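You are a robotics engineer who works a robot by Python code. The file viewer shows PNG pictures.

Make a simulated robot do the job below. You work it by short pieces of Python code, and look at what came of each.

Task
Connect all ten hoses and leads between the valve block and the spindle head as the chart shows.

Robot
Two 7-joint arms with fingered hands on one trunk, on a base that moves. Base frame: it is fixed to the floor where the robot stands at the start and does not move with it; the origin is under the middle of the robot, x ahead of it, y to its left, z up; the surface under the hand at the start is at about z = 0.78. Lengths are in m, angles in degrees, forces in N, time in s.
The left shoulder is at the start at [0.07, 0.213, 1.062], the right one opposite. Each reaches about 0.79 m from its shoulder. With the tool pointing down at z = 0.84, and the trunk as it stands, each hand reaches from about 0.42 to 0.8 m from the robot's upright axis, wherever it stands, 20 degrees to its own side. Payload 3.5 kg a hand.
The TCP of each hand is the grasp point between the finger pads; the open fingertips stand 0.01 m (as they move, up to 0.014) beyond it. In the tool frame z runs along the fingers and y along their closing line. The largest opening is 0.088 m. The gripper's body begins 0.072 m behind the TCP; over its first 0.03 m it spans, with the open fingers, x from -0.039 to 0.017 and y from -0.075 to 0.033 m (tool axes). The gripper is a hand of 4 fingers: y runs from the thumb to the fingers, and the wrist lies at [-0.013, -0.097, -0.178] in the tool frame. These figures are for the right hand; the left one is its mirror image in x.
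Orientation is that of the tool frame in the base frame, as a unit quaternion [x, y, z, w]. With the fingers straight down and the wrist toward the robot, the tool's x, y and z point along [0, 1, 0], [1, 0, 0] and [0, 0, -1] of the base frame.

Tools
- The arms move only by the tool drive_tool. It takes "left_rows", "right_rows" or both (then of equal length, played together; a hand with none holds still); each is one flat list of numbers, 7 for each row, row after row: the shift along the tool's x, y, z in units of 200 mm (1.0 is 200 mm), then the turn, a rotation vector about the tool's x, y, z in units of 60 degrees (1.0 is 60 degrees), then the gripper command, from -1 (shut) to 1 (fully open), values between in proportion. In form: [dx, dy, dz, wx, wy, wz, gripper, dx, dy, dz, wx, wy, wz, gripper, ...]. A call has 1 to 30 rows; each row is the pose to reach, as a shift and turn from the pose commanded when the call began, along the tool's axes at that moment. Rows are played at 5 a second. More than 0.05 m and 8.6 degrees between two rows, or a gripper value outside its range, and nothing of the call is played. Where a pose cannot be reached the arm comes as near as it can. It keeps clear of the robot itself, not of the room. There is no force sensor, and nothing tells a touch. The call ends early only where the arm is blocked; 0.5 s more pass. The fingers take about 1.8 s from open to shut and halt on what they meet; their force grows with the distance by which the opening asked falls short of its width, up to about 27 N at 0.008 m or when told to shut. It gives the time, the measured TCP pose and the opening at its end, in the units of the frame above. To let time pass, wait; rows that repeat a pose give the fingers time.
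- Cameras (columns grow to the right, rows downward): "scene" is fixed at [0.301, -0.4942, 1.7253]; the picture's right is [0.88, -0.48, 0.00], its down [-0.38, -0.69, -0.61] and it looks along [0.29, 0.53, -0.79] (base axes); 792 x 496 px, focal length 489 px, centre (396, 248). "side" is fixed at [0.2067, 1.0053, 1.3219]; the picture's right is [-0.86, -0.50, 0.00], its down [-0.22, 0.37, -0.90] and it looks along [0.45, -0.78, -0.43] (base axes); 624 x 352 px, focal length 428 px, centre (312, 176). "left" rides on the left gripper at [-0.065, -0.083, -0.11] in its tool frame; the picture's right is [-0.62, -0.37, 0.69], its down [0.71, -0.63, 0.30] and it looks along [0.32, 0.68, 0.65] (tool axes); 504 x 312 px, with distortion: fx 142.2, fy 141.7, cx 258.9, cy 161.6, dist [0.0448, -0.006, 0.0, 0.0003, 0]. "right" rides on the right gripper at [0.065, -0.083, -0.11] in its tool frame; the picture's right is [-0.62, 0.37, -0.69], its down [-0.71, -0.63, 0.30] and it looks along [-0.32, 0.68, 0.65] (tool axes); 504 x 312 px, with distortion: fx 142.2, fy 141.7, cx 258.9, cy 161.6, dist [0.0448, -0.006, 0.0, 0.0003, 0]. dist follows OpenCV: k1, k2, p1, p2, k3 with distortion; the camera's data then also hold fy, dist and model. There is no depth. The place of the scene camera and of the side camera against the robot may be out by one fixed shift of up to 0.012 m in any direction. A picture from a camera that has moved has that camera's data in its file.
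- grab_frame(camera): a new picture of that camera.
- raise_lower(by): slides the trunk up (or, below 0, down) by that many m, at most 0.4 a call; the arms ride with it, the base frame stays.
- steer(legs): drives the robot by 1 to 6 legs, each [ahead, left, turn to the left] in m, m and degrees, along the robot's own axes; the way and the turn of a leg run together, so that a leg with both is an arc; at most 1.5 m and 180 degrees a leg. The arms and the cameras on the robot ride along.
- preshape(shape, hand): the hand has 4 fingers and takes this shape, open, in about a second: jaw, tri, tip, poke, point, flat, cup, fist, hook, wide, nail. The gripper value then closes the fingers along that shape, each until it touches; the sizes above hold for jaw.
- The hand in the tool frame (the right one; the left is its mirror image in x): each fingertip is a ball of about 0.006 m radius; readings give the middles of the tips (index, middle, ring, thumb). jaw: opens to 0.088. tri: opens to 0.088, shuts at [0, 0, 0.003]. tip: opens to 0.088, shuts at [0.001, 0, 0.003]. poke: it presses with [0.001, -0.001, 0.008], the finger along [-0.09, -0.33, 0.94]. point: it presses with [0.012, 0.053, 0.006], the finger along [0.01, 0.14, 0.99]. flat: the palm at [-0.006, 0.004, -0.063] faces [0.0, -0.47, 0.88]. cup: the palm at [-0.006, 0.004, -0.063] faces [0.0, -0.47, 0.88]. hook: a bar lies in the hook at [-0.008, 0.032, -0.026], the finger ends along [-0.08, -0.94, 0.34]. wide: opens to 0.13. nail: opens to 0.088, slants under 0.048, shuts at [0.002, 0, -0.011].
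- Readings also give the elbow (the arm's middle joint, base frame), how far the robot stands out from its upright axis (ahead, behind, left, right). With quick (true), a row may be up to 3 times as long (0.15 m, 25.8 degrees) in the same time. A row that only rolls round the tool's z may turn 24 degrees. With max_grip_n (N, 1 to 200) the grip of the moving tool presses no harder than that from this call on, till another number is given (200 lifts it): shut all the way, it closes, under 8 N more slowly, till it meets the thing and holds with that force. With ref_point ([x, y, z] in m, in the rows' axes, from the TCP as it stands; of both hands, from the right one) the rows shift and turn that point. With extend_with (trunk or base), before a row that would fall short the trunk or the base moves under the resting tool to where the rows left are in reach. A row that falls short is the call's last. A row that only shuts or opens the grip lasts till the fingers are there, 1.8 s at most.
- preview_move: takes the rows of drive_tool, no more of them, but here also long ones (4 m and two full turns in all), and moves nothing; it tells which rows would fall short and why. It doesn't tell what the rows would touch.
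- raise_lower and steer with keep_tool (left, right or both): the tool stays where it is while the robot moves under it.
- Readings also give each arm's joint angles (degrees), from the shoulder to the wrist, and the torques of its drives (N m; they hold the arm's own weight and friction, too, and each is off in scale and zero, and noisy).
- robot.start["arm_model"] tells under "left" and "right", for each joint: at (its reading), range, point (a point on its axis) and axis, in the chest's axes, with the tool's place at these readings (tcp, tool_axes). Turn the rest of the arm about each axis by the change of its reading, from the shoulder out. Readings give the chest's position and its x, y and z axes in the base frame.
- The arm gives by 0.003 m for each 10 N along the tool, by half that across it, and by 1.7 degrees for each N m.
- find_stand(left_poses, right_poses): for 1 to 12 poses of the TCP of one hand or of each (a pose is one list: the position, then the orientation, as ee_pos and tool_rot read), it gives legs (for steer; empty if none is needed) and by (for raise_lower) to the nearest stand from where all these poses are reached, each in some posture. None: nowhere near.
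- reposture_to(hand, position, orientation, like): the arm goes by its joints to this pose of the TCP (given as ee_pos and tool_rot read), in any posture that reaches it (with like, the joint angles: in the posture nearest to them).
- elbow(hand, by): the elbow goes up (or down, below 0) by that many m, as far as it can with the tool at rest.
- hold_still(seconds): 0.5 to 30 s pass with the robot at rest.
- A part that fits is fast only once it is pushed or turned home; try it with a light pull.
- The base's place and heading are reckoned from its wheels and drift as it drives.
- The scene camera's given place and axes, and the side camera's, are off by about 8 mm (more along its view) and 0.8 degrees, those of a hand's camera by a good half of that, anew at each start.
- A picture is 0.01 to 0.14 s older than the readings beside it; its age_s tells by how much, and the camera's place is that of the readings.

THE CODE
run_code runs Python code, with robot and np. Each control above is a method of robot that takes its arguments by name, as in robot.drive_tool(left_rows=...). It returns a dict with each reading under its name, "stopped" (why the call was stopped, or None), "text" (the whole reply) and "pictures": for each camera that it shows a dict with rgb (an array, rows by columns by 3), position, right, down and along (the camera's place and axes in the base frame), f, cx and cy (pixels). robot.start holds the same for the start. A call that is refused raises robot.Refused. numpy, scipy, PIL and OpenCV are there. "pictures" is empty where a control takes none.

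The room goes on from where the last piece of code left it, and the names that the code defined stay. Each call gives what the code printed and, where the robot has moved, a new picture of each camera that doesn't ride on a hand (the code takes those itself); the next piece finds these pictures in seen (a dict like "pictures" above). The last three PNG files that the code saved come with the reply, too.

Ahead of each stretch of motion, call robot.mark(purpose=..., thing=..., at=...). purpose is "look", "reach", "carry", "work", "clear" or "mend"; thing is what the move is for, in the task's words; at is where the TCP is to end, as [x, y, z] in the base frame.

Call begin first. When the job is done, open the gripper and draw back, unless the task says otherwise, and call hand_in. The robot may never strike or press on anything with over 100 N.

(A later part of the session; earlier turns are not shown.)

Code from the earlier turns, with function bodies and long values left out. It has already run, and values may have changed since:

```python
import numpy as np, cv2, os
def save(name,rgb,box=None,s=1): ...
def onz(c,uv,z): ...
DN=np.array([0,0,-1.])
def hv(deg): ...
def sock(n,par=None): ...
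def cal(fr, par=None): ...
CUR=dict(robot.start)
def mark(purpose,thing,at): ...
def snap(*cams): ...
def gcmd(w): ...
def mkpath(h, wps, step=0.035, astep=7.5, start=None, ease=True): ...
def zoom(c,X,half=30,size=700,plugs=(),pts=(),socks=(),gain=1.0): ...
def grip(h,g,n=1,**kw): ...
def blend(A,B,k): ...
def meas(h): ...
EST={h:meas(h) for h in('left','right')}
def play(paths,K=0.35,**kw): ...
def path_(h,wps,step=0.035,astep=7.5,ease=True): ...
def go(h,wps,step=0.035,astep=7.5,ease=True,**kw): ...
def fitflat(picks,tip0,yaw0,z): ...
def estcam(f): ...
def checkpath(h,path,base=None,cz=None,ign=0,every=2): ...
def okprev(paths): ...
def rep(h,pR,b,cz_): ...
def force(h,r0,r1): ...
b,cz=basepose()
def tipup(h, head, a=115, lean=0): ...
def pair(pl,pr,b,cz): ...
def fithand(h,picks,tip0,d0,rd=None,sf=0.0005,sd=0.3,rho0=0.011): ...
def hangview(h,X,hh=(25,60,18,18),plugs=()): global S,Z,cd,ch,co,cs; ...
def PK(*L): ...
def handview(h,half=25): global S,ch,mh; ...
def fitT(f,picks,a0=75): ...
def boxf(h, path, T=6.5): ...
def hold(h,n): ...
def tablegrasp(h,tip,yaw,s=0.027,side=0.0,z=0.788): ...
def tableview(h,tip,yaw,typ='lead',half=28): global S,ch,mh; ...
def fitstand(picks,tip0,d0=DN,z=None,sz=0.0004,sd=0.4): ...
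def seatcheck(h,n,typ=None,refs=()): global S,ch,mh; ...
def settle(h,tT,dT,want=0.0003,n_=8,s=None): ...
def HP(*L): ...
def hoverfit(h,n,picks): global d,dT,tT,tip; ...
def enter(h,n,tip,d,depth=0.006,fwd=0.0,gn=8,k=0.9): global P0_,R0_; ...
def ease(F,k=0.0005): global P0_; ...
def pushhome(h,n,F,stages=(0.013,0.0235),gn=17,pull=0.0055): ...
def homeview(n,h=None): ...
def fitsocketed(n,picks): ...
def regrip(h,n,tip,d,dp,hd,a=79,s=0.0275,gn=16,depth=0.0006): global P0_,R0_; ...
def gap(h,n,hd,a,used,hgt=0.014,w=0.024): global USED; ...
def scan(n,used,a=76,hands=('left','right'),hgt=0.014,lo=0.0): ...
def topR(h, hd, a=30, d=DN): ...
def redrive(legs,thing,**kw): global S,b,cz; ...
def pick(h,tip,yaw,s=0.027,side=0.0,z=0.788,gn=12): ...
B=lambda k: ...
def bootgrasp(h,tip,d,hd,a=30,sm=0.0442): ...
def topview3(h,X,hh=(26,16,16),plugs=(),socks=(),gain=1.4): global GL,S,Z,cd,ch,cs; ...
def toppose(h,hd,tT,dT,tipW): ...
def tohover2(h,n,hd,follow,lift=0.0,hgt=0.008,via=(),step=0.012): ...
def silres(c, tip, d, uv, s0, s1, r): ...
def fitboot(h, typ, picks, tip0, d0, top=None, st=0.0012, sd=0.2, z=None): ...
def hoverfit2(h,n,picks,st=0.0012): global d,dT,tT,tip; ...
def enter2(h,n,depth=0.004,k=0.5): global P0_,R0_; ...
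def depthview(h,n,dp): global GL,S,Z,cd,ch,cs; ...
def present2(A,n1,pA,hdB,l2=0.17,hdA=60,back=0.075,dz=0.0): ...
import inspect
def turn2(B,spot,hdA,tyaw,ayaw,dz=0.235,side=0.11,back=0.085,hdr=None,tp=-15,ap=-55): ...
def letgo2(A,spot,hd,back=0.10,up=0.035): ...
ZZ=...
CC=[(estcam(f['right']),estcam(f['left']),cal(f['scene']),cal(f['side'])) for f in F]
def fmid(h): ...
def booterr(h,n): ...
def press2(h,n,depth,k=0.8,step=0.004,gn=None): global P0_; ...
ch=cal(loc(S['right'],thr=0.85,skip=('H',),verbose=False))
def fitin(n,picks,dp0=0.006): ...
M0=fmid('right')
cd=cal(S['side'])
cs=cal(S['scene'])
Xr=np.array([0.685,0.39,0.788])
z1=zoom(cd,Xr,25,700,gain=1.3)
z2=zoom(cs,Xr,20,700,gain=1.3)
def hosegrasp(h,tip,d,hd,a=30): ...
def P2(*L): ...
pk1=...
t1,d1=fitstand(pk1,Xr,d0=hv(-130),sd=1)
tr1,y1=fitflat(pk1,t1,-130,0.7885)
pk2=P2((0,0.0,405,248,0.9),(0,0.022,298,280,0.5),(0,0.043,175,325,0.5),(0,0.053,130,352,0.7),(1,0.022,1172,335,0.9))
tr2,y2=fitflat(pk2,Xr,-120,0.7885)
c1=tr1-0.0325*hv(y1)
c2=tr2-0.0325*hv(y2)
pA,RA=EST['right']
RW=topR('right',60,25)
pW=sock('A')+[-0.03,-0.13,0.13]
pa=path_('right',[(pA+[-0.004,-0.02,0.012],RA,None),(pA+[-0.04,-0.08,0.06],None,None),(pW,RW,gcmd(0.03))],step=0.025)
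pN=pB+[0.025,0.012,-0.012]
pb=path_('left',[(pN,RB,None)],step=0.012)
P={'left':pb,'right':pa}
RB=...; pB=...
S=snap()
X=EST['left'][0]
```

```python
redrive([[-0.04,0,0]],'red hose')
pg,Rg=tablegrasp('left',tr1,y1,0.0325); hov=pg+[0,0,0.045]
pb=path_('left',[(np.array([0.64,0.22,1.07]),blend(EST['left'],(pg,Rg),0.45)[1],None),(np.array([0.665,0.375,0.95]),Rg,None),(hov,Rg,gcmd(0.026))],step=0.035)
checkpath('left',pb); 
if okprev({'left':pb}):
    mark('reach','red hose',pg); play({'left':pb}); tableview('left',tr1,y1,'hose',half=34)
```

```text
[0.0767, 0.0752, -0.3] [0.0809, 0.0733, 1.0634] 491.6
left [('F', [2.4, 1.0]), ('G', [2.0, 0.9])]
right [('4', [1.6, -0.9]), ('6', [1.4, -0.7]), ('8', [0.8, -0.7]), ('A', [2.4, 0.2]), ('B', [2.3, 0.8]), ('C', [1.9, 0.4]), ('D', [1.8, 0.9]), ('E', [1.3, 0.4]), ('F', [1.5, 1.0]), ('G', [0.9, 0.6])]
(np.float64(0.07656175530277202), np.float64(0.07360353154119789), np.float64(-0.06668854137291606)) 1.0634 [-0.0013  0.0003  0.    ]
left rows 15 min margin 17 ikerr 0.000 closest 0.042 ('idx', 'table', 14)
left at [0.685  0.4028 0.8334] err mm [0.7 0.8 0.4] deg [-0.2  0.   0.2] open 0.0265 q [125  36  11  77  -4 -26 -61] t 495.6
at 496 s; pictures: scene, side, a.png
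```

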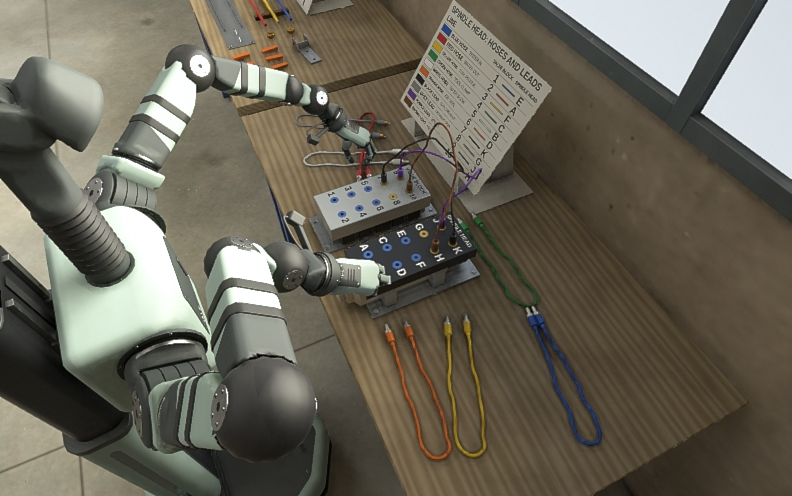

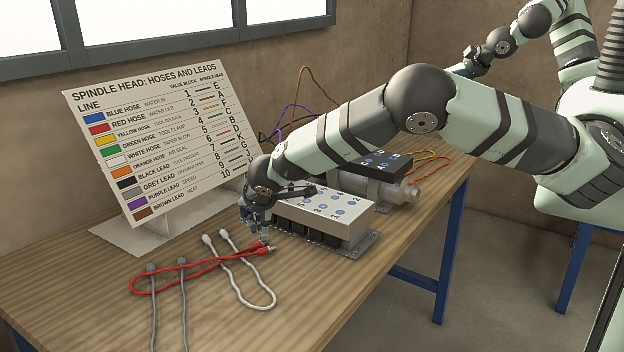

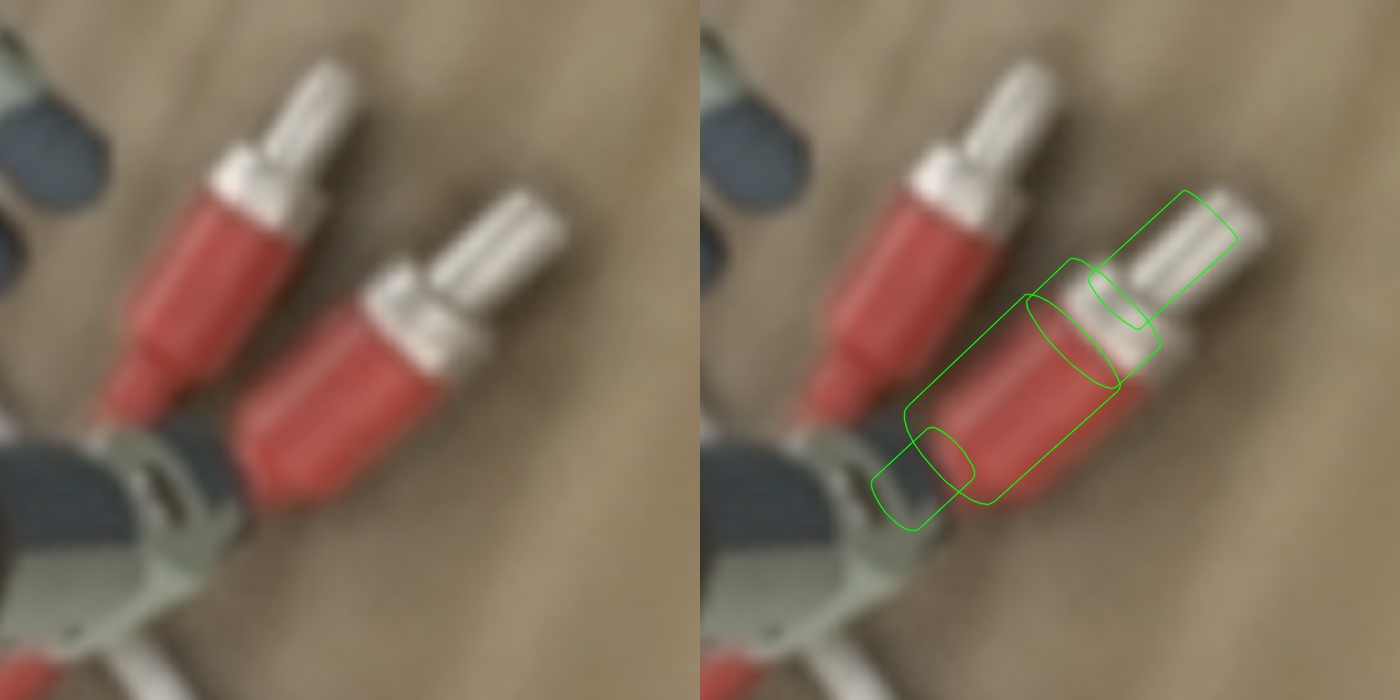

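```python
tr1,y1=fitflat([(ch,0.0,mh((545,212)),0.5),(ch,0.022,mh((400,344)),0.5),(ch,0.043,mh((280,454)),0.7)],tr1,y1,0.7885)
tr2,y2=fitflat([(ch,0.0,mh((335,66)),0.5),(ch,0.022,mh((253,215)),0.5),(ch,0.043,mh((163,345)),0.7)],tr2,y2,0.7885)
c1=tr1-0.0325*hv(y1); c2=tr2-0.0325*hv(y2); print((c2-c1)@hv(y1+90),(c2-c1)@hv(y1))
pg,Rg=tablegrasp('left',tr1,y1,0.0325); r0=dict(CUR); yv=Rg[:,1]
go('left',[(pg-0.003*yv+[0,0,0.014],Rg,gcmd(0.025)),(pg-0.002*yv+[0,0,0.006],Rg,None),(pg+0.002*yv,Rg,None)],step=0.012,K=0); print('force',force('left',r0,CUR)[0],CUR['left_fingertips'])
grip('left',-1,n=2,max_grip_n=12); print(CUR['left_fingertips']); handview('left')
```

```text
flat [   0.6627    0.3738 -123.0158] [-0.2  0.2  0.4 -0.4 -0.3  0.2]
flat [   0.6947    0.3607 -106.6241] [ 0.3  0.4 -0.8 -0.5  0.7  0.2]
0.02478857541533639 -0.005158761228963498
left at [0.6837 0.3991 0.7929] err mm [ 1.6 -0.8  4.9] deg [-0.3 -0.9 -0. ] open 0.0258 q [118  36  12  76  -8 -21 -62] t 497.3
force [ 1.2 -1.1 -8.8] [[-0.0063, 0.0187, 0.0031], [0.0073, 0.0141, 0.0019], [0.0208, -0.0061, -0.0458], [0.0001, -0.0192, 0.0025]]
left open 0.01 tips [[-0.0071, 0.0085, 0.0032], [0.0006, -0.0118, 0.0025]] t 499.2
[[-0.0071, 0.0085, 0.0032], [0.0077, 0.0088, 0.0019], [0.0208, -0.0054, -0.0515], [0.0006, -0.0118, 0.0025]]
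at 499 s; pictures: scene, side, a.png
```

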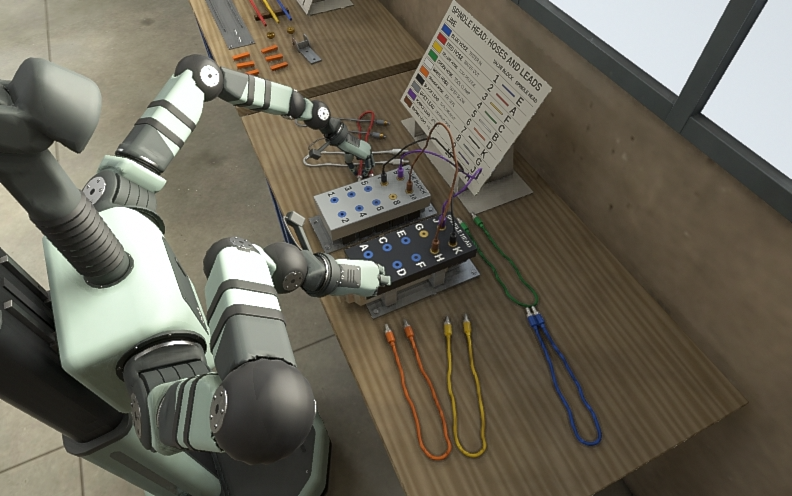

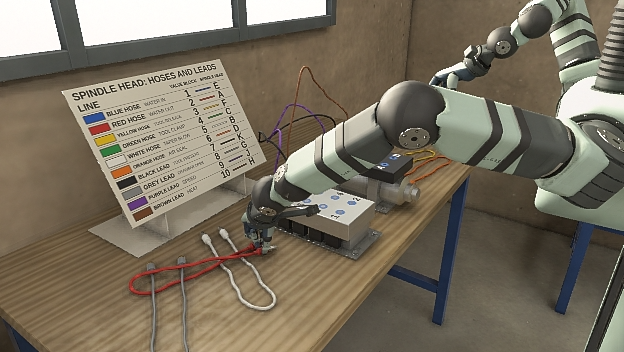

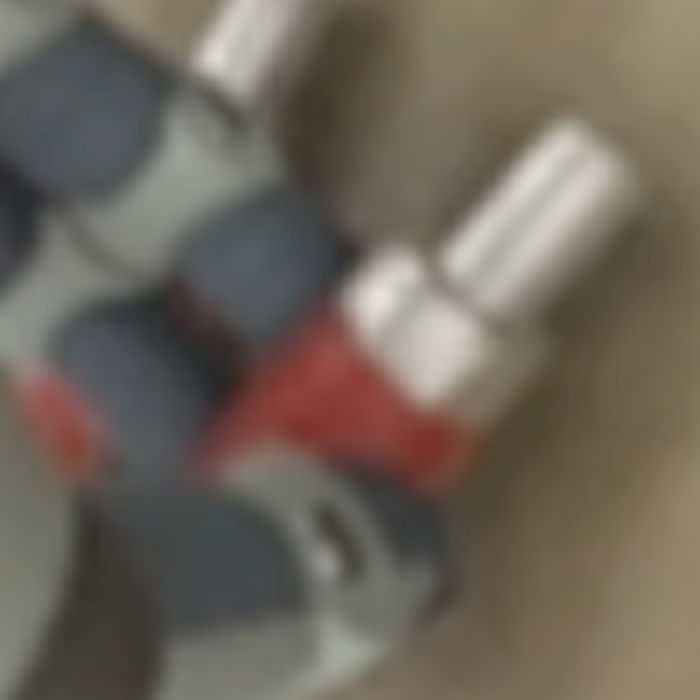

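```python
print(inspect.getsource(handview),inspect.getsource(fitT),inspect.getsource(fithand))
p,R=meas('left'); print(p,p-EST['left'][0],force('left',r0,CUR)[0])
```

```text
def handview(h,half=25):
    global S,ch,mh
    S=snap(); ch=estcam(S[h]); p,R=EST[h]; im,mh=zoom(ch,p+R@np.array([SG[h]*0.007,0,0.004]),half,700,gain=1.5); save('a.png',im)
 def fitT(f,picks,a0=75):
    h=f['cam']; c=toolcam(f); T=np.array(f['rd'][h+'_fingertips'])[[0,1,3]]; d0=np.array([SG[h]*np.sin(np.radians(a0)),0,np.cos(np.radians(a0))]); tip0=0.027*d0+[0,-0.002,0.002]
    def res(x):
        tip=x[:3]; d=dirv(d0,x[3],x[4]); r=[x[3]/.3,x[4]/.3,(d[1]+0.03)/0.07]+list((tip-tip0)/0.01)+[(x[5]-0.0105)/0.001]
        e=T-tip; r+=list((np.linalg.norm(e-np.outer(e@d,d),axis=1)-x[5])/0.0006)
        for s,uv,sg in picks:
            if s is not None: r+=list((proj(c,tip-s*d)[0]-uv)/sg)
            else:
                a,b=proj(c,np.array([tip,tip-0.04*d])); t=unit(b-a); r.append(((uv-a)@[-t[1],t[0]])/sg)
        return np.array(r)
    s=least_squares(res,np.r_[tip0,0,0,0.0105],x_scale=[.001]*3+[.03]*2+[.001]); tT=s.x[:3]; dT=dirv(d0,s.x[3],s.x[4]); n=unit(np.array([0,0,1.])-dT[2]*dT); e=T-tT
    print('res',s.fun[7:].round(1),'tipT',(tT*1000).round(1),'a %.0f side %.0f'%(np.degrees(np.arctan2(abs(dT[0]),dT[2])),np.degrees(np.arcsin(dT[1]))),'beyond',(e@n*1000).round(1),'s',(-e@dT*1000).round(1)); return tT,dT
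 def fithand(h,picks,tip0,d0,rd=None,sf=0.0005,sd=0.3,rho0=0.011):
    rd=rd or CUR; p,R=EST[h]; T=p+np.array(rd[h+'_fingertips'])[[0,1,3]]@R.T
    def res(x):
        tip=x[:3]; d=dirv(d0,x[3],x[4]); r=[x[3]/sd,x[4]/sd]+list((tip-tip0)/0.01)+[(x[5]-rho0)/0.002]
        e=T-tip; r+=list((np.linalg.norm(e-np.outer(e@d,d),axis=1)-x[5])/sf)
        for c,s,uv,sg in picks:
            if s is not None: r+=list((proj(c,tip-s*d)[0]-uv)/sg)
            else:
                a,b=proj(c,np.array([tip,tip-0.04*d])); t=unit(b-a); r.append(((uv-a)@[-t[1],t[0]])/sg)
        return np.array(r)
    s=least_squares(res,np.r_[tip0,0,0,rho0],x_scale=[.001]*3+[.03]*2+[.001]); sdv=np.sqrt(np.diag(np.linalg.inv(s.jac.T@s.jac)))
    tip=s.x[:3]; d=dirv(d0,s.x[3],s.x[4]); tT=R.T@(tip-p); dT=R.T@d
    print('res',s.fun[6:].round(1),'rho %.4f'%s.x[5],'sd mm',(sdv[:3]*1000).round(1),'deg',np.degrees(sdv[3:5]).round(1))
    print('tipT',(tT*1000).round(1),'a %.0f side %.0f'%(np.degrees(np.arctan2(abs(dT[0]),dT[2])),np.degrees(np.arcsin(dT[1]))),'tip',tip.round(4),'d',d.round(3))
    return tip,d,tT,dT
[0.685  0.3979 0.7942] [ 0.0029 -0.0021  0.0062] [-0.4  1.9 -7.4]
at 499 s; pictures: none, as the robot has not moved
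```

```python
tT,dT=fitT(S['left'],[(0.0,mh((603,152)),0.5),(0.022,mh((409,366)),0.5),(0.015,mh((478,290)),0.7)],a0=88)
print(p+R@tT,R@dT)
cd=cal(S['side']); cs=cal(S['scene']); save('a.png',np.hstack([zoom(c,p,k,500,gain=1.4,plugs=pl)[0] for c,k,pl in((cd,22,()),(cd,22,[(p+R@tT,R@dT,'hose')]),(cs,18,()))]))
```

```text
res [-0.4  0.8 -0.   0.5  0.1 -0.1 -0.8 -1.   0.7] tipT [-31.9  -2.8   3.6] a 95 side -2 beyond [-2.7 -5.3 -4. ] s [25.1 39.7 31.9]
[0.6652 0.3728 0.7904] [-0.5789 -0.8108  0.087 ]
at 499 s; pictures: a.png
```

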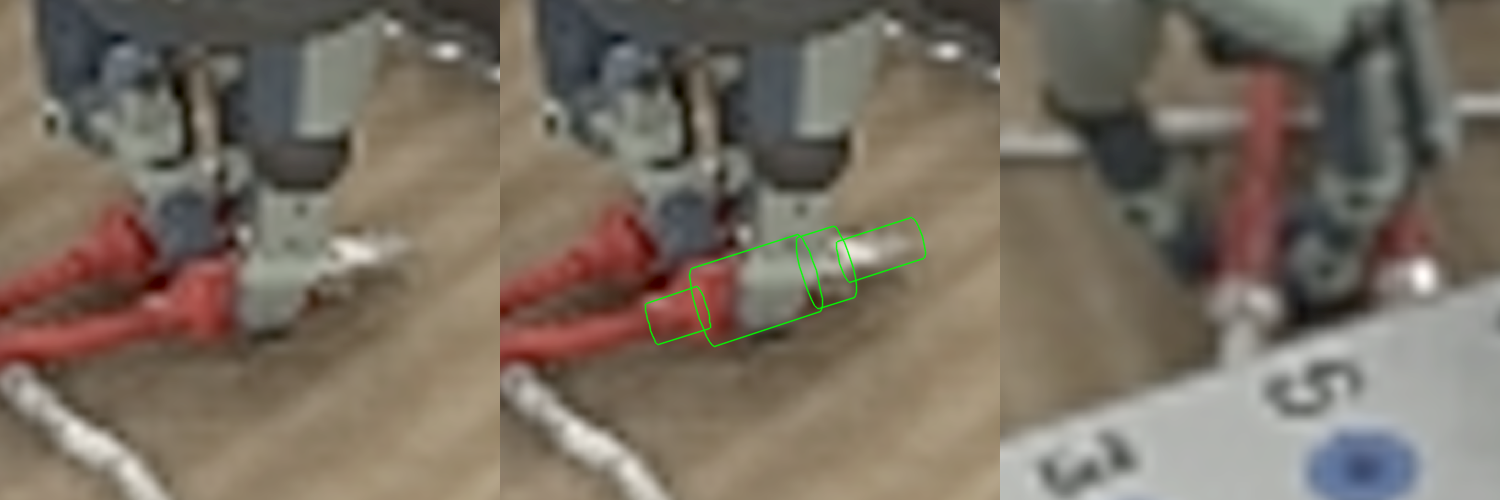

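```python
p,R=meas('left'); Rg=EST['left'][1]; yv=Rg[:,1]; p1=p-0.018*yv+[0,0,0.0005]
mark('mend','red hose',p1)
go('left',[(p+[0,0,0.001],Rg,None),(p1,Rg,None)],step=0.008,K=0.35)
grip('left',gcmd(0.023))
p2=EST['left'][0]-0.002*yv; p2[2]=0.7878; r0=dict(CUR)
go('left',[(p2,Rg,None)],step=0.005,K=0); print('force',force('left',r0,CUR)[0])
grip('left',-1,n=2,max_grip_n=12); print(CUR['left_fingertips']); handview('left')
```

```text
left at [0.6705 0.4068 0.7945] err mm [ 0.7 -0.9 -0.1] deg [-0.1 -0.2 -0. ] open 0.0093 q [121  38   9  79  -7 -21 -63] t 500.6
left open 0.0235 tips [[-0.0071, 0.0172, 0.0027], [-0.0002, -0.0183, 0.0022]] t 502.1
left at [0.6693 0.4075 0.7902] err mm [ 0.9 -0.9  2.4] deg [-0.1 -0.2  0. ] open 0.0238 q [120  38   9  79  -8 -21 -63] t 502.7
force [-0.   0.2 -1.8]
left open 0.006 tips [[-0.0074, 0.0071, 0.0029], [0.0008, -0.0141, 0.0027]] t 504.2
[[-0.0074, 0.0071, 0.0029], [0.007, 0.0081, 0.0035], [0.021, -0.006, -0.0492], [0.0008, -0.0141, 0.0027]]
at 504 s; pictures: scene, side, a.png
```

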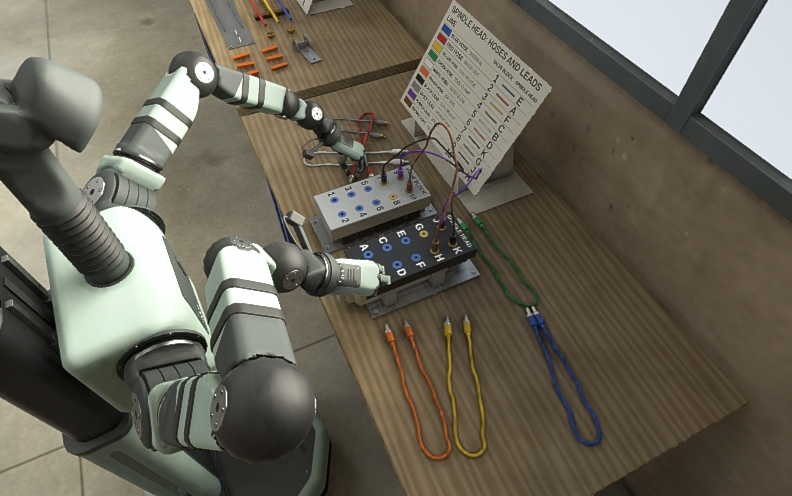

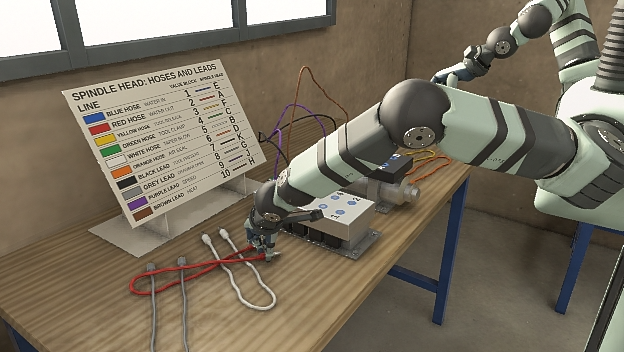

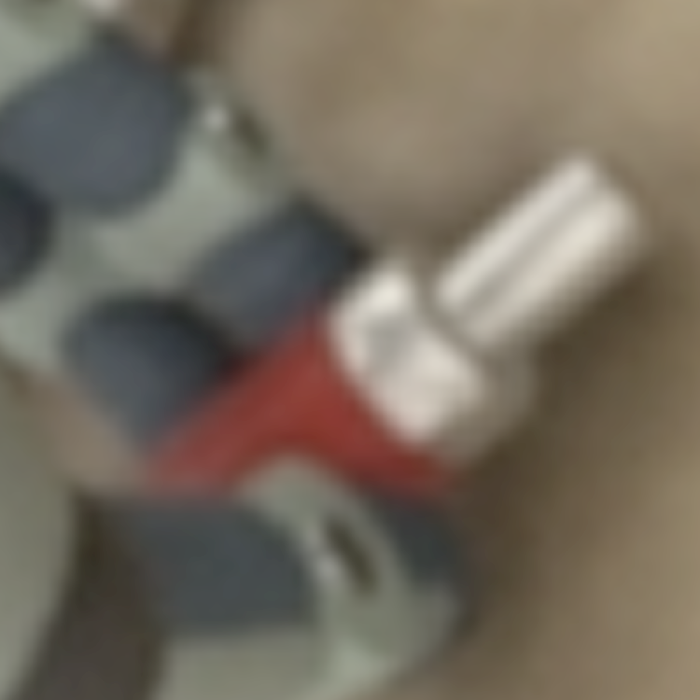

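```python
tT,dT=fitT(S['left'],[(0.0,mh((612,190)),0.5),(0.022,mh((390,390)),0.5)],a0=88)
cd=cal(S['side']); print(onz(cd,np.array([[130,285],[153,291],[182,281],[152,267],[181,261]],float),0.786))
for P_ in ((0.76,0.66),(0.72,0.68),(0.78,0.62),(0.70,0.64)):
    print(P_,[(hd,[rep('left',(np.array([*P_,z]),tipup('left',hd,a)),b,cz).split()[0] for z,a in((1.0,110),(1.2,95),(1.36,92))]) for hd in (-30,-10,10,30)])
```

```text
res [-0.2  0.3  0.1 -0.1  0.2  0.1 -0.2] tipT [-30.1  -4.6   4.7] a 89 side -2 beyond [-1.3 -0.3 -1.3] s [23.3 37.7 30.5]
[[0.8353 0.6186 0.786 ]
 [0.7843 0.6081 0.786 ]
 [0.7591 0.5597 0.786 ]
 [0.8433 0.5593 0.786 ]
 [0.8078 0.515  0.786 ]]
(0.76, 0.66) [(-30, ['m46', 'm34', 'X']), (-10, ['m53', 'm43', 'X']), (10, ['m49', 'm42', 'm9']), (30, ['m26', 'm27', 'X'])]
(0.72, 0.68) [(-30, ['m54', 'm42', 'X']), (-10, ['m49', 'm41', 'm21']), (10, ['m49', 'm40', 'm24']), (30, ['m22', 'm27', 'm9'])]
(0.78, 0.62) [(-30, ['m52', 'm42', 'X']), (-10, ['m54', 'm43', 'm9']), (10, ['m44', 'm44', 'm9']), (30, ['m22', 'm26', 'X'])]
(0.7, 0.64) [(-30, ['m48', 'm41', 'm24']), (-10, ['m47', 'm41', 'm29']), (10, ['m42', 'm39', 'm29']), (30, ['m19', 'm12', 'm25'])]
at 504 s; pictures: none, as the robot has not moved
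```

```python
p,R=EST['left']; R3=tipup('left',-20,100); R4=tipup('left',-10,92)
wp=[(p+[0.003,0.005,0.035],blend((p,R),(p,R3),0.08)[1],None),(np.array([0.715,0.52,0.96]),blend((p,R),(p,R3),0.6)[1],None),(np.array([0.76,0.665,1.08]),R3,None),(np.array([0.735,0.68,1.31]),R4,None)]
pb=hold('left',1)+path_('left',wp,step=0.028,astep=7); checkpath('left',pb,ign=11)
if okprev({'left':pb}):
    mark('carry','red hose',wp[-1][0]); play({'left':pb}); print(CUR['left_fingertips'])
```

```text
left rows 29 min margin 34 ikerr 0.000 closest 0.032 ('th2', 'table', 0)
left at [0.7349 0.6798 1.311 ] err mm [-0.1 -0.2  1. ] deg [-0.1 -0.2 -0. ] open 0.0058 q [144  49  40  42  24   0  23] t 511.4
[[-0.0095, 0.0075, 0.0025], [0.0064, 0.0063, 0.0026], [0.0202, -0.004, -0.0556], [0.0004, -0.0133, 0.0033]]
at 512 s; pictures: scene, side
```

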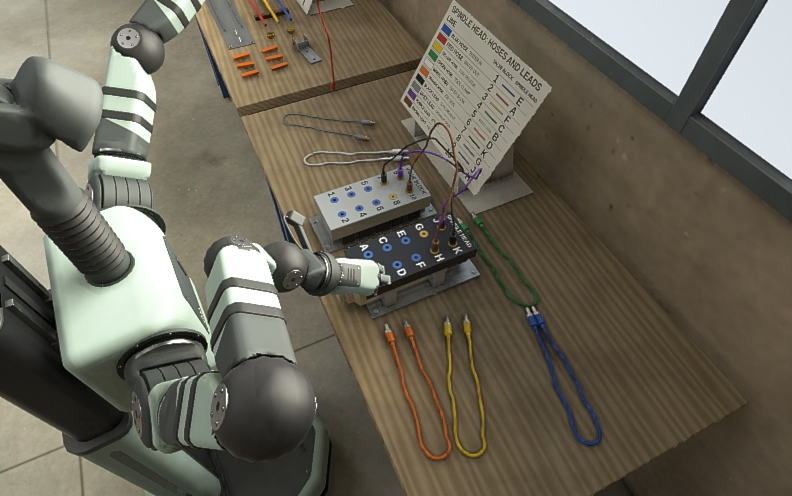

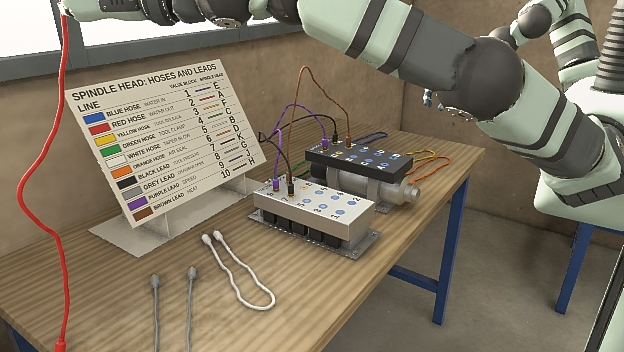

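```python
spot=(sock('A')+sock('B')+sock('C')+sock('D'))/4; print(spot)
wp=[(np.array([0.69,0.62,1.39]),tipup('left',-20,92),None),(np.array([0.59,0.38,1.465]),tipup('left',-50,92),None),(spot+[0.0,0.0,0.595],tipup('left',-75,92),None)]
pb=boxf('left',path_('left',wp,step=0.03,astep=7)); checkpath('left',pb,ign=11)
if okprev({'left':pb}):
    mark('carry','red hose',wp[-1][0]); play({'left':pb}); print(CUR['left_fingertips'])
    hangview('right',spot+[0,0,0.07],hh=(60,50,45,45))
```

```text
[0.5671 0.0463 0.8964]
left rows 32 min margin 13 ikerr 0.000 closest 0.277 ('th2', 'chart', 0)
left at [0.5659 0.0449 1.4912] err mm [-1.3 -1.4 -0.2] deg [0.4 0.1 0.2] open 0.0038 q [154  20  89  64  46 -13  38] t 520.9
[[-0.0075, 0.0079, 0.0045], [0.0069, 0.006, 0.0031], [0.0202, -0.004, -0.0556], [-0.0002, -0.0125, 0.0025]]
loc right ['4', '6', '8', 'A', 'B', 'C', 'D', 'F'] shift mm [ 1.3  0.2 -0.2] deg [-0.06 -0.   -0.  ] rms px 0.06
at 522 s; pictures: scene, side, a.png
```

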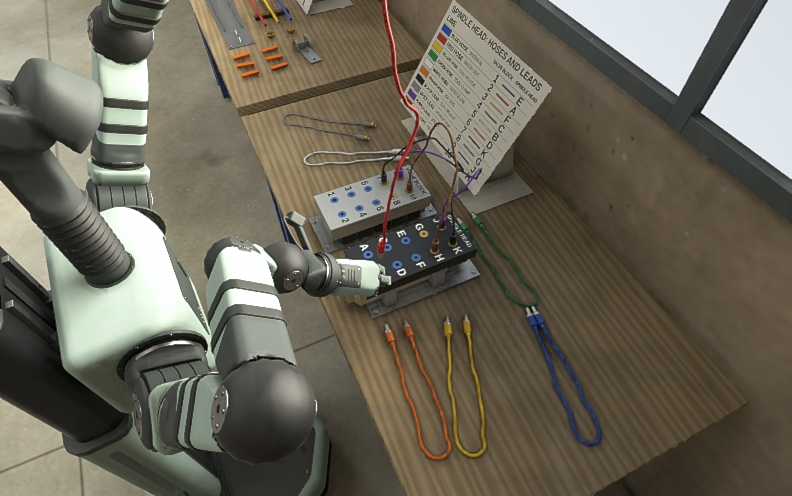

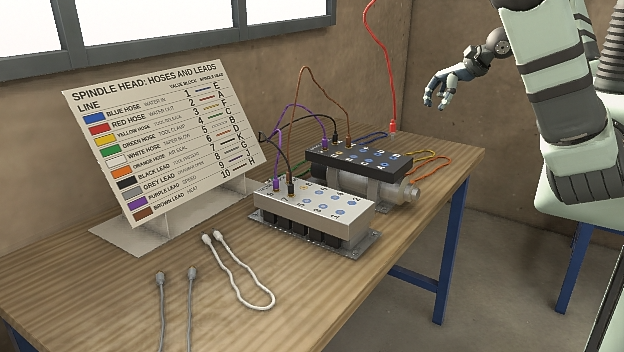

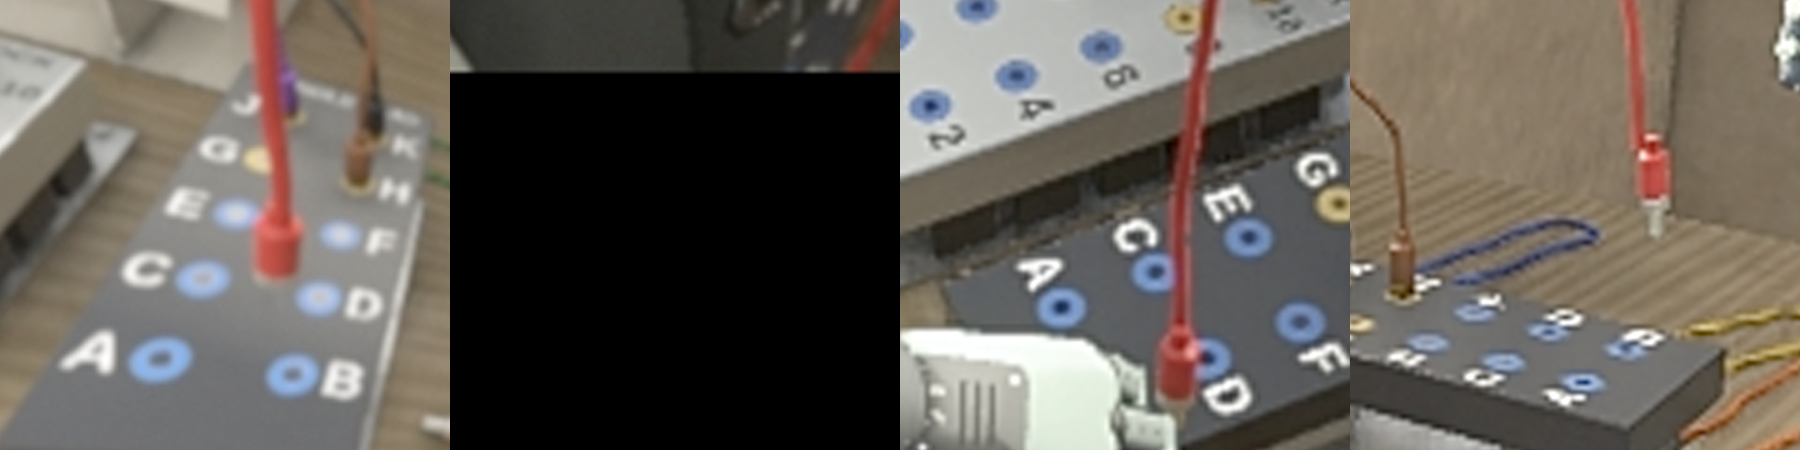

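```python
def multi(h,X,hh=(50,35,35),n=4,sz=300):
    global CC,ZZ
    F=[snap(h,'scene','side') for i in range(n)]; CC=[(estcam(f[h]),cal(f['scene']),cal(f['side'])) for f in F]
    Zs=[[zoom(c,X,k,sz,gain=1.3) for c,k in zip(cc,hh)] for cc in CC]; ZZ=Zs[0]
    save('a.png',np.vstack([np.hstack([Zs[j][i][0] for j in range(n)]) for i in range(3)]))
def MP(*L,sz=300): return [(CC[0][i],s,ZZ[i][1]((x,y-sz*i)),sg) for i,s,x,y,sg in L]
multi('right',spot+[0,0,0.08],n=5)
```

```text
at 526 s; pictures: a.png
```

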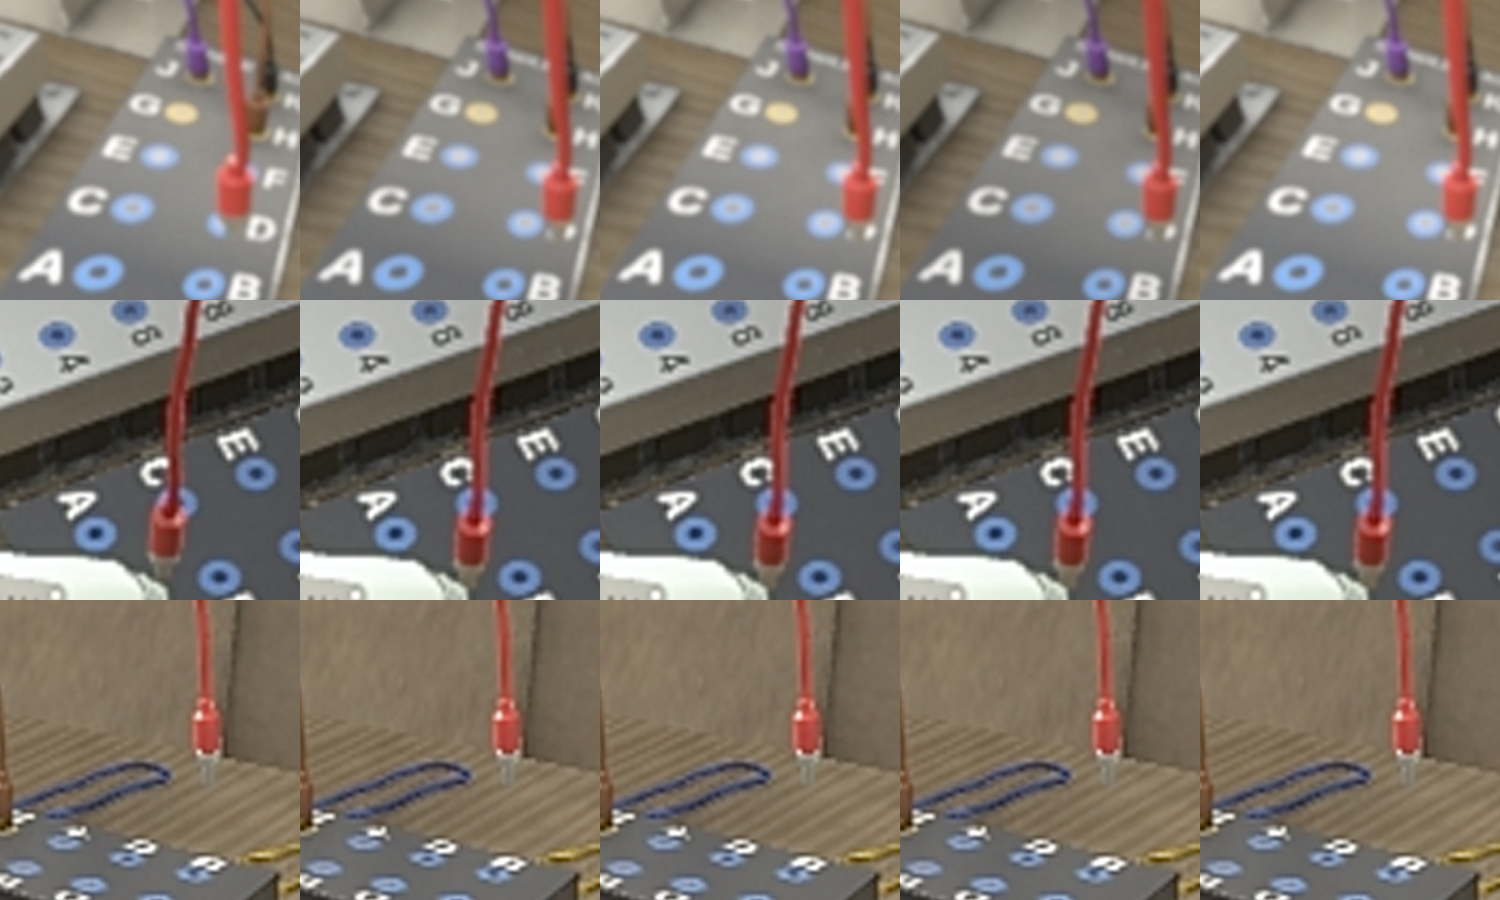

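```python
ta,da=fitstand(MP((0,0.022,259,216,0.8),(0,0.043,260,184,0.8),(1,0.022,171,560,0.6),(1,0.043,173,528,0.8),(2,0.0,208,783,0.6),(2,0.022,207,753,0.6),(2,0.043,206,715,0.6)),spot+[0,0,0.06])
tb,db=fitstand(PK((0,0.022,278,270,0.8),(2,0.022,1178,395,0.8),(3,0.0,1657,238,0.8),(3,0.022,1655,198,0.8)),ta,sd=0.1)
print(ta-EST['left'][0],tb-EST['left'][0])
```

```text
res [ 0.   0.9 -1.7  0.3 -0.7 -0.3 -0.6 -0.5 -0.3  0.4  1.5  0.6 -0.2  0.9  1.6] sd mm [1.3 1.7 0.8] deg [2.7 2.6] tip [ 0.5478 -0.004   0.9425] d [-0.08  -0.066 -0.995] lean 6
res [  0.   15.4   5.4 -11.8 -19.7  -2.9   4.6  -5.1   5.6] sd mm [1.6 1.8 1.2] deg [4.9 4.9] tip [0.5437 0.0046 0.9415] d [-0.241 -0.303 -0.922] lean 23
[-0.0189 -0.0498 -0.5489] [-0.023  -0.0412 -0.5498]
at 526 s; pictures: none, as the robot has not moved
```

```python
def hosegrasp(h,tip,d,hd,a=22): return bootgrasp(h,tip,d,hd,a,sm=0.0492)
pB,RB=EST['left']; pe=spot+[0.019,0.036,0.5485]
pb=boxf('left',path_('left',[(pe+[0,0,0.012],None,None)],step=0.012,ease=False))
pb+=mkpath('left',[(pe,None,None)],step=0.002,start=pb[-1][:2],ease=False)
pg,Rg=hosegrasp('right',spot,DN,60); pre=pg-0.055*hv(60)+[0,0,0.015]
pa=path_('right',[(pre,Rg,gcmd(0.028))],step=0.018)
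P={'left':pb,'right':hold('right',len(pb)-len(pa))+pa}; checkpath('right',pa,ign=3)
if okprev(P):
    mark('reach','boot of the red plug',pre); play(P); hangview('right',spot+[0,0,0.025],hh=(32,60,20,20))
```

```text
right rows 8 min margin 2 ikerr 0.000 closest 0.072 ('th1', 'spindle', 7)
left at [0.5862 0.0823 1.4438] err mm [ 0.1  0.  -1.1] deg [ 0.1  0.2 -0.3] open 0.004 q [149  31  89  78  42  -8  38] t 530.6
right at [ 0.5382 -0.0022  0.9663] err mm [-0.9  0.1  0.3] deg [ 0.2 -0.2 -0.1] open 0.0282 q [142  20  63 129  68   7  52] t 530.6
loc right ['6', '8', 'A', 'B', 'C', 'E', 'F', 'G'] shift mm [1.8 0.6 0.5] deg [ 0.05 -0.04 -0.01] rms px 0.16
at 531 s; pictures: scene, side, a.png
```

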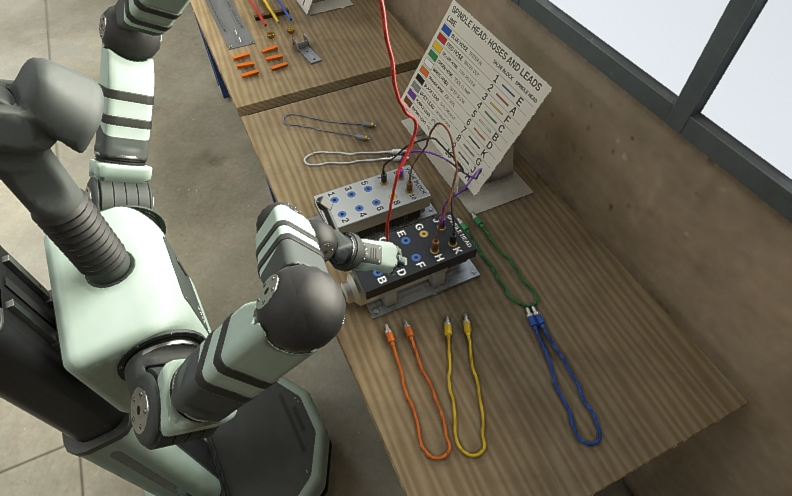

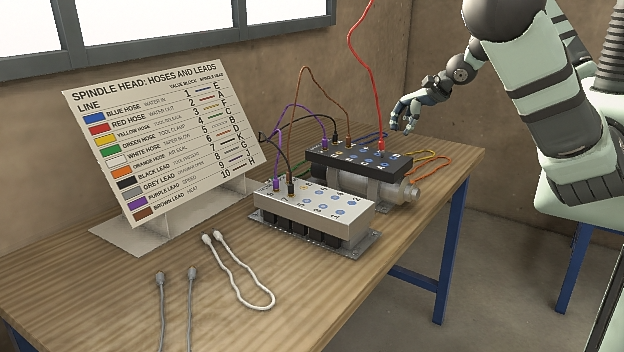

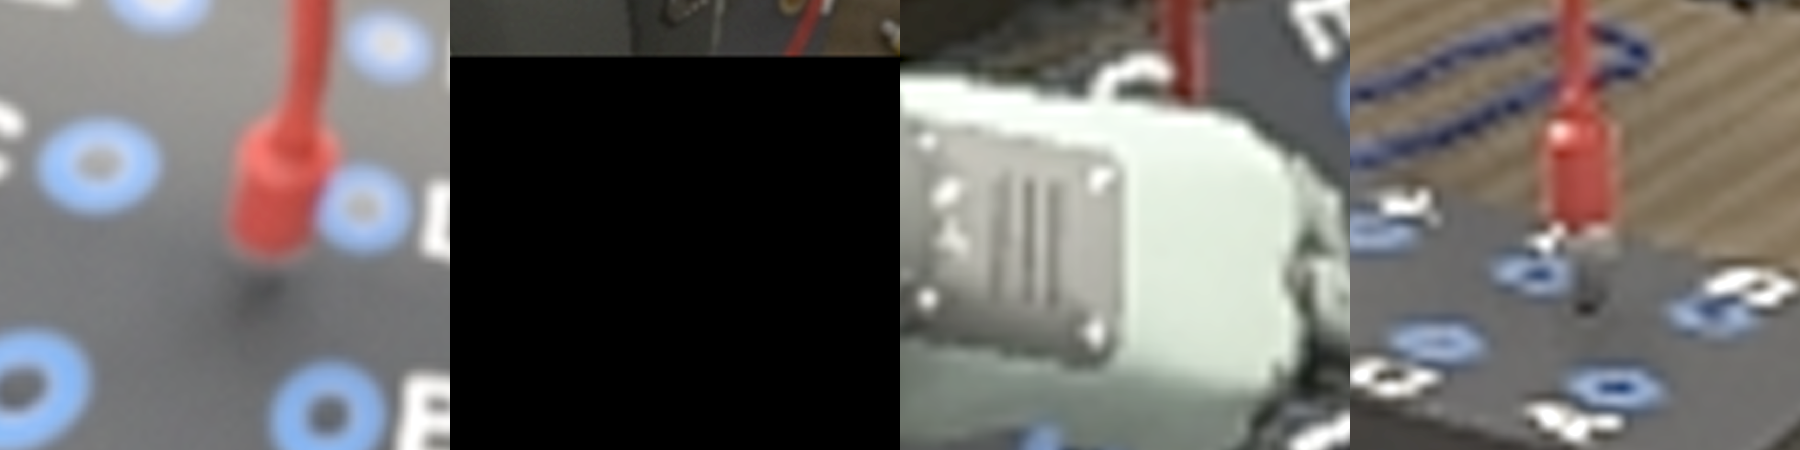

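```python
tip,d=fitstand(PK((0,0.043,288,160,0.5),(0,0.022,270,225,0.7),(0,0.0,262,290,1.0),(0,0.053,298,125,0.8),(3,0.0,1588,308,0.5),(3,0.022,1583,222,0.5),(3,0.043,1577,130,0.5),(3,0.053,1575,92,0.7)),spot)
im1=np.hstack([zoom(c,spot+[0,0,0.025],k,300,gain=1.4,plugs=[(tip,d,'hose')])[0] for c,k in zip((ch,cd),(32,20))])
F=[snap('right','side') for i in range(2)]
save('a.png',np.hstack([im1]+[zoom(c,spot+[0,0,0.025],k,300,gain=1.4,plugs=[(tip,d,'hose')])[0] for f in F for c,k in ((ch|{'rgb':f['right']['rgb']},32),(cal(f['side']),20))]))
```

```text
res [ 0.  -0.  -0.6  0.6  0.1 -0.4 -0.5 -0.4 -0.7  0.   0.8  0.4  0.   1.1  0.8  0.9  0. ] sd mm [0.9 0.9 0.7] deg [1.4 1.3] tip [0.5675 0.0382 0.8974] d [-0.097 -0.026 -0.995] lean 6
at 531 s; pictures: a.png
```

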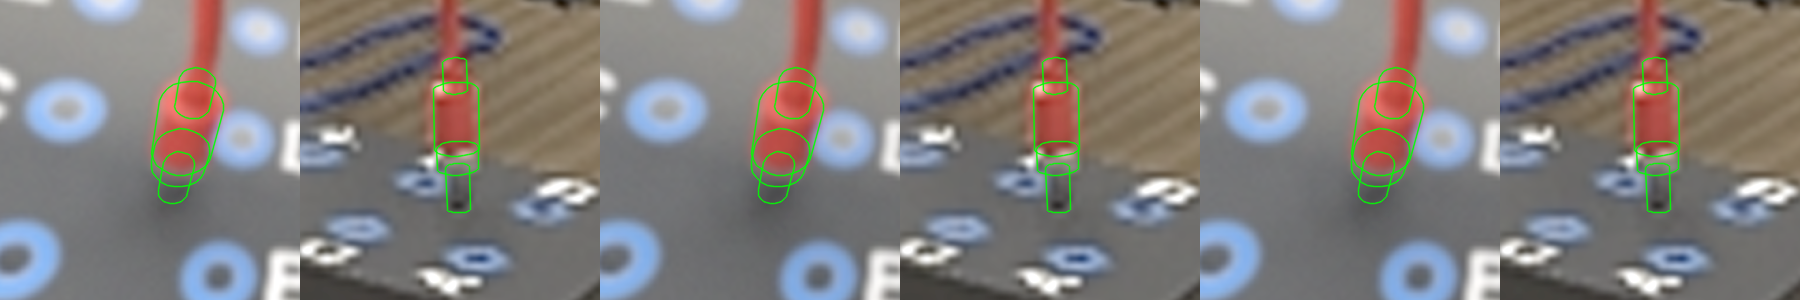

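```python
EST['right']=blend(EST['right'],meas('right'),0.5)
def takeboot(h,tip,d,hd,a,typ,thing,chkp=False):
    global tT,dT,M0
    pg,Rg=bootgrasp(h,tip,d,hd,a,sm=0.0442 if typ=='lead' else 0.0492)
    if chkp: o='left' if h=='right' else 'right'; PP={h:(pg,Rg),o:EST[o]}; print(pair(PP['left'],PP['right'],b,cz)[0])
    pa=path_(h,[(pg-0.012*hv(hd)-0.003*d,Rg,gcmd(0.024)),(pg,Rg,gcmd(0.019))],step=0.011,astep=5)
    if not okprev({h:pa}): return
    mark('reach',thing,pg); play({h:pa},K=0); grip(h,gcmd(0.001 if typ=='lead' else 0.002),n=2,max_grip_n=6 if typ=='lead' else 8); print(CUR[h+'_fingertips'])
    p,R=EST[h]; tT=R.T@(tip-p); dT=R.T@d; M0=fmid(h)
    topview3(h,tip-0.025*d,plugs=[(tip,d,typ)])
takeboot('right',tip,d,60,22,'hose','boot of the red plug')
```

```text
right at [0.5714 0.0387 0.9512] err mm [-0.9  0.  -0.7] deg [-0.3  0.3  0.2] open 0.0215 q [136  11  62 112  66   0  44] t 532.5
right open 0.0027 tips [[0.0072, 0.0059, 0.0034], [0.0, -0.0062, 0.0019]] t 534.2
[[0.0072, 0.0059, 0.0034], [-0.0073, 0.007, 0.0031], [-0.0212, -0.0062, -0.0519], [0.0, -0.0062, 0.0019]]
loc right ['6', '8', 'A', 'B', 'C', 'E', 'G'] shift mm [ 2.1  0.1 -1.4] deg [-0.12  0.05  0.17] rms px 0.11
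at 534 s; pictures: scene, side, a.png
```

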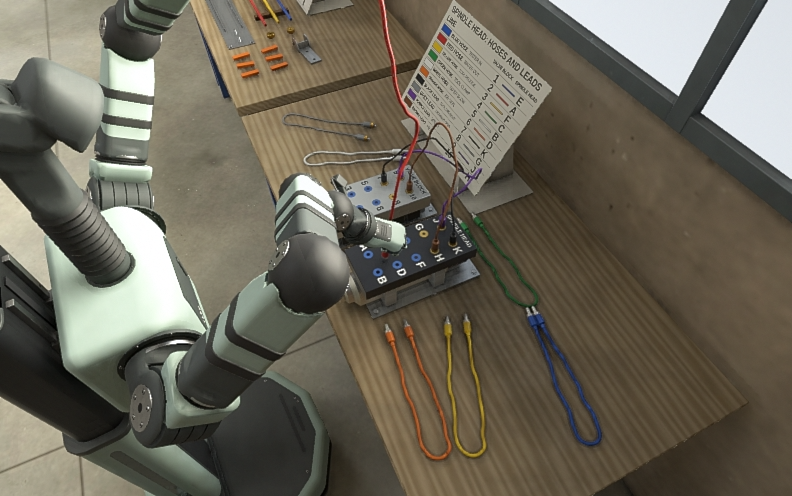

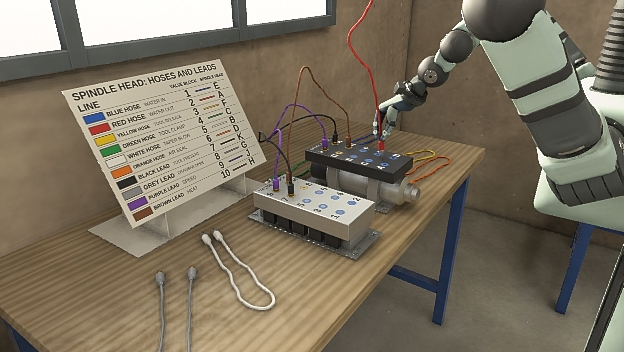

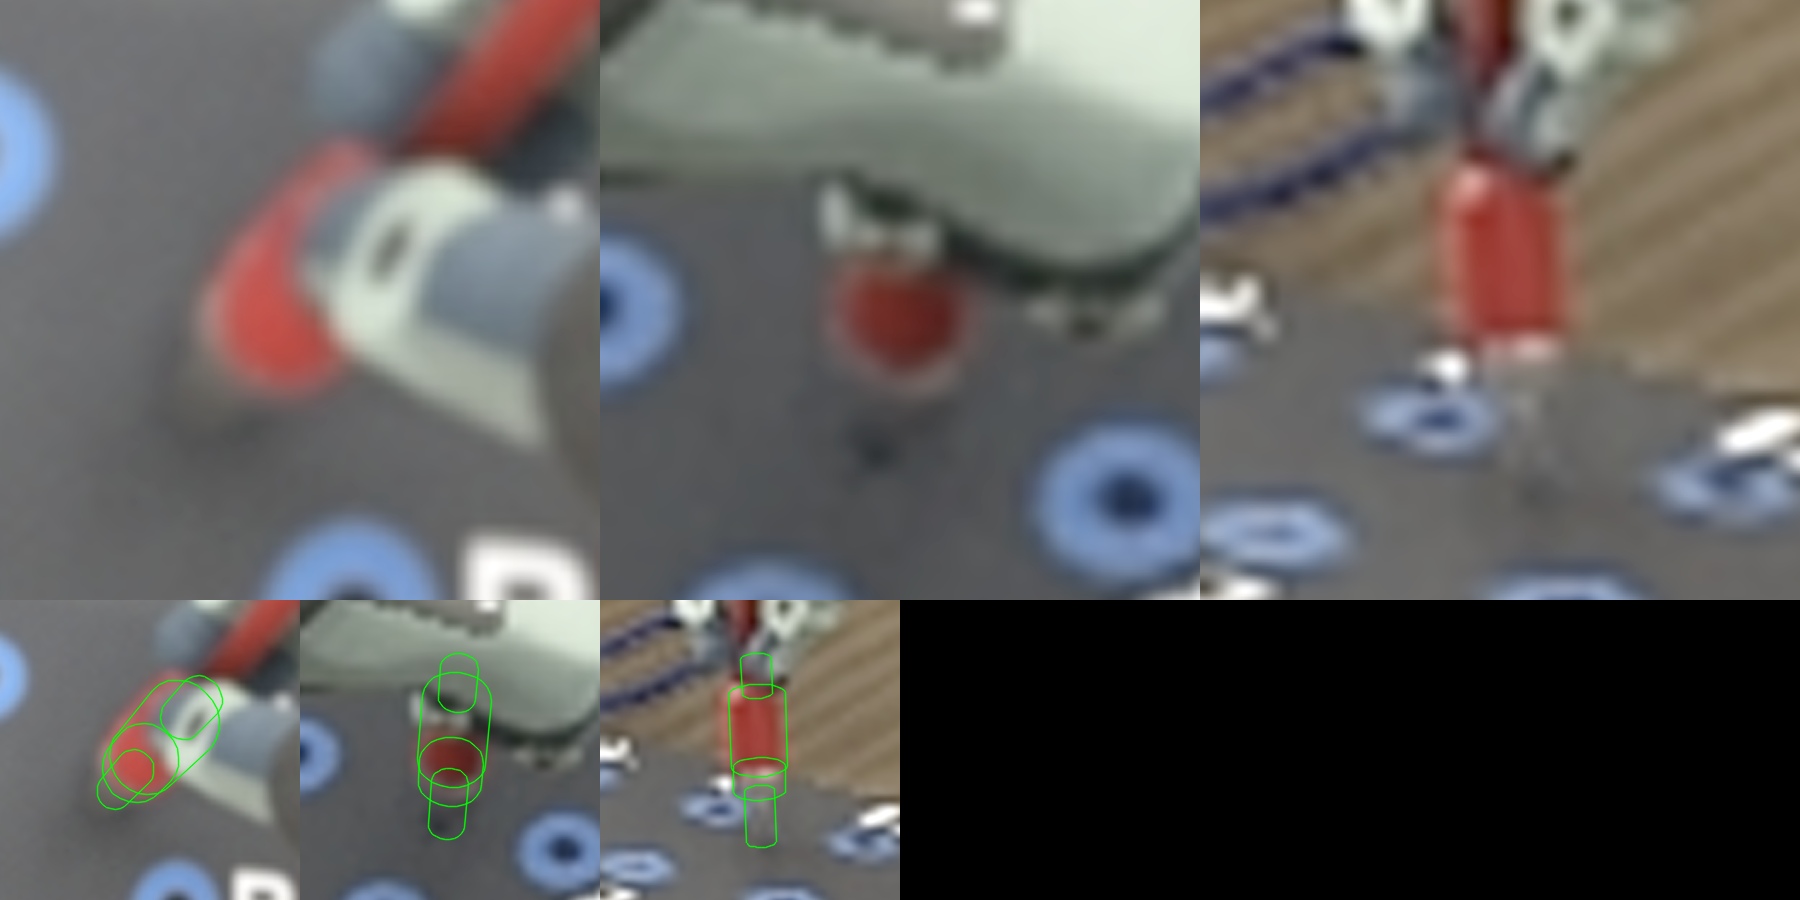

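```python
tohover2('right','A',62,np.array([-0.005,0.035,-0.035]),lift=0.009)
```

```text
right at [0.5467 0.0706 0.9572] err mm [ 0.3 -1.2 -1.9] deg [-0.3  0.2  0.1] open 0.0032 q [138   7  67 119  68   5  54] t 536.5
left at [0.5811 0.1169 1.4089] err mm [-0.1 -0.4 -0.6] deg [ 0.1  0.1 -0.2] open 0.0042 q [146  40  90  90  42  -5  37] t 536.5
loc right ['2', '3', '4', '5', '6', '8', 'C', 'E', 'G'] shift mm [ 2.1  0.7 -0.5] deg [-0.05  0.03  0.07] rms px 0.08
[[0.0082, 0.0058, 0.0034], [-0.0073, 0.007, 0.0031], [-0.0209, -0.0055, -0.0521], [-0.0003, -0.0071, 0.0023]]
at 537 s; pictures: scene, side, a.png
```

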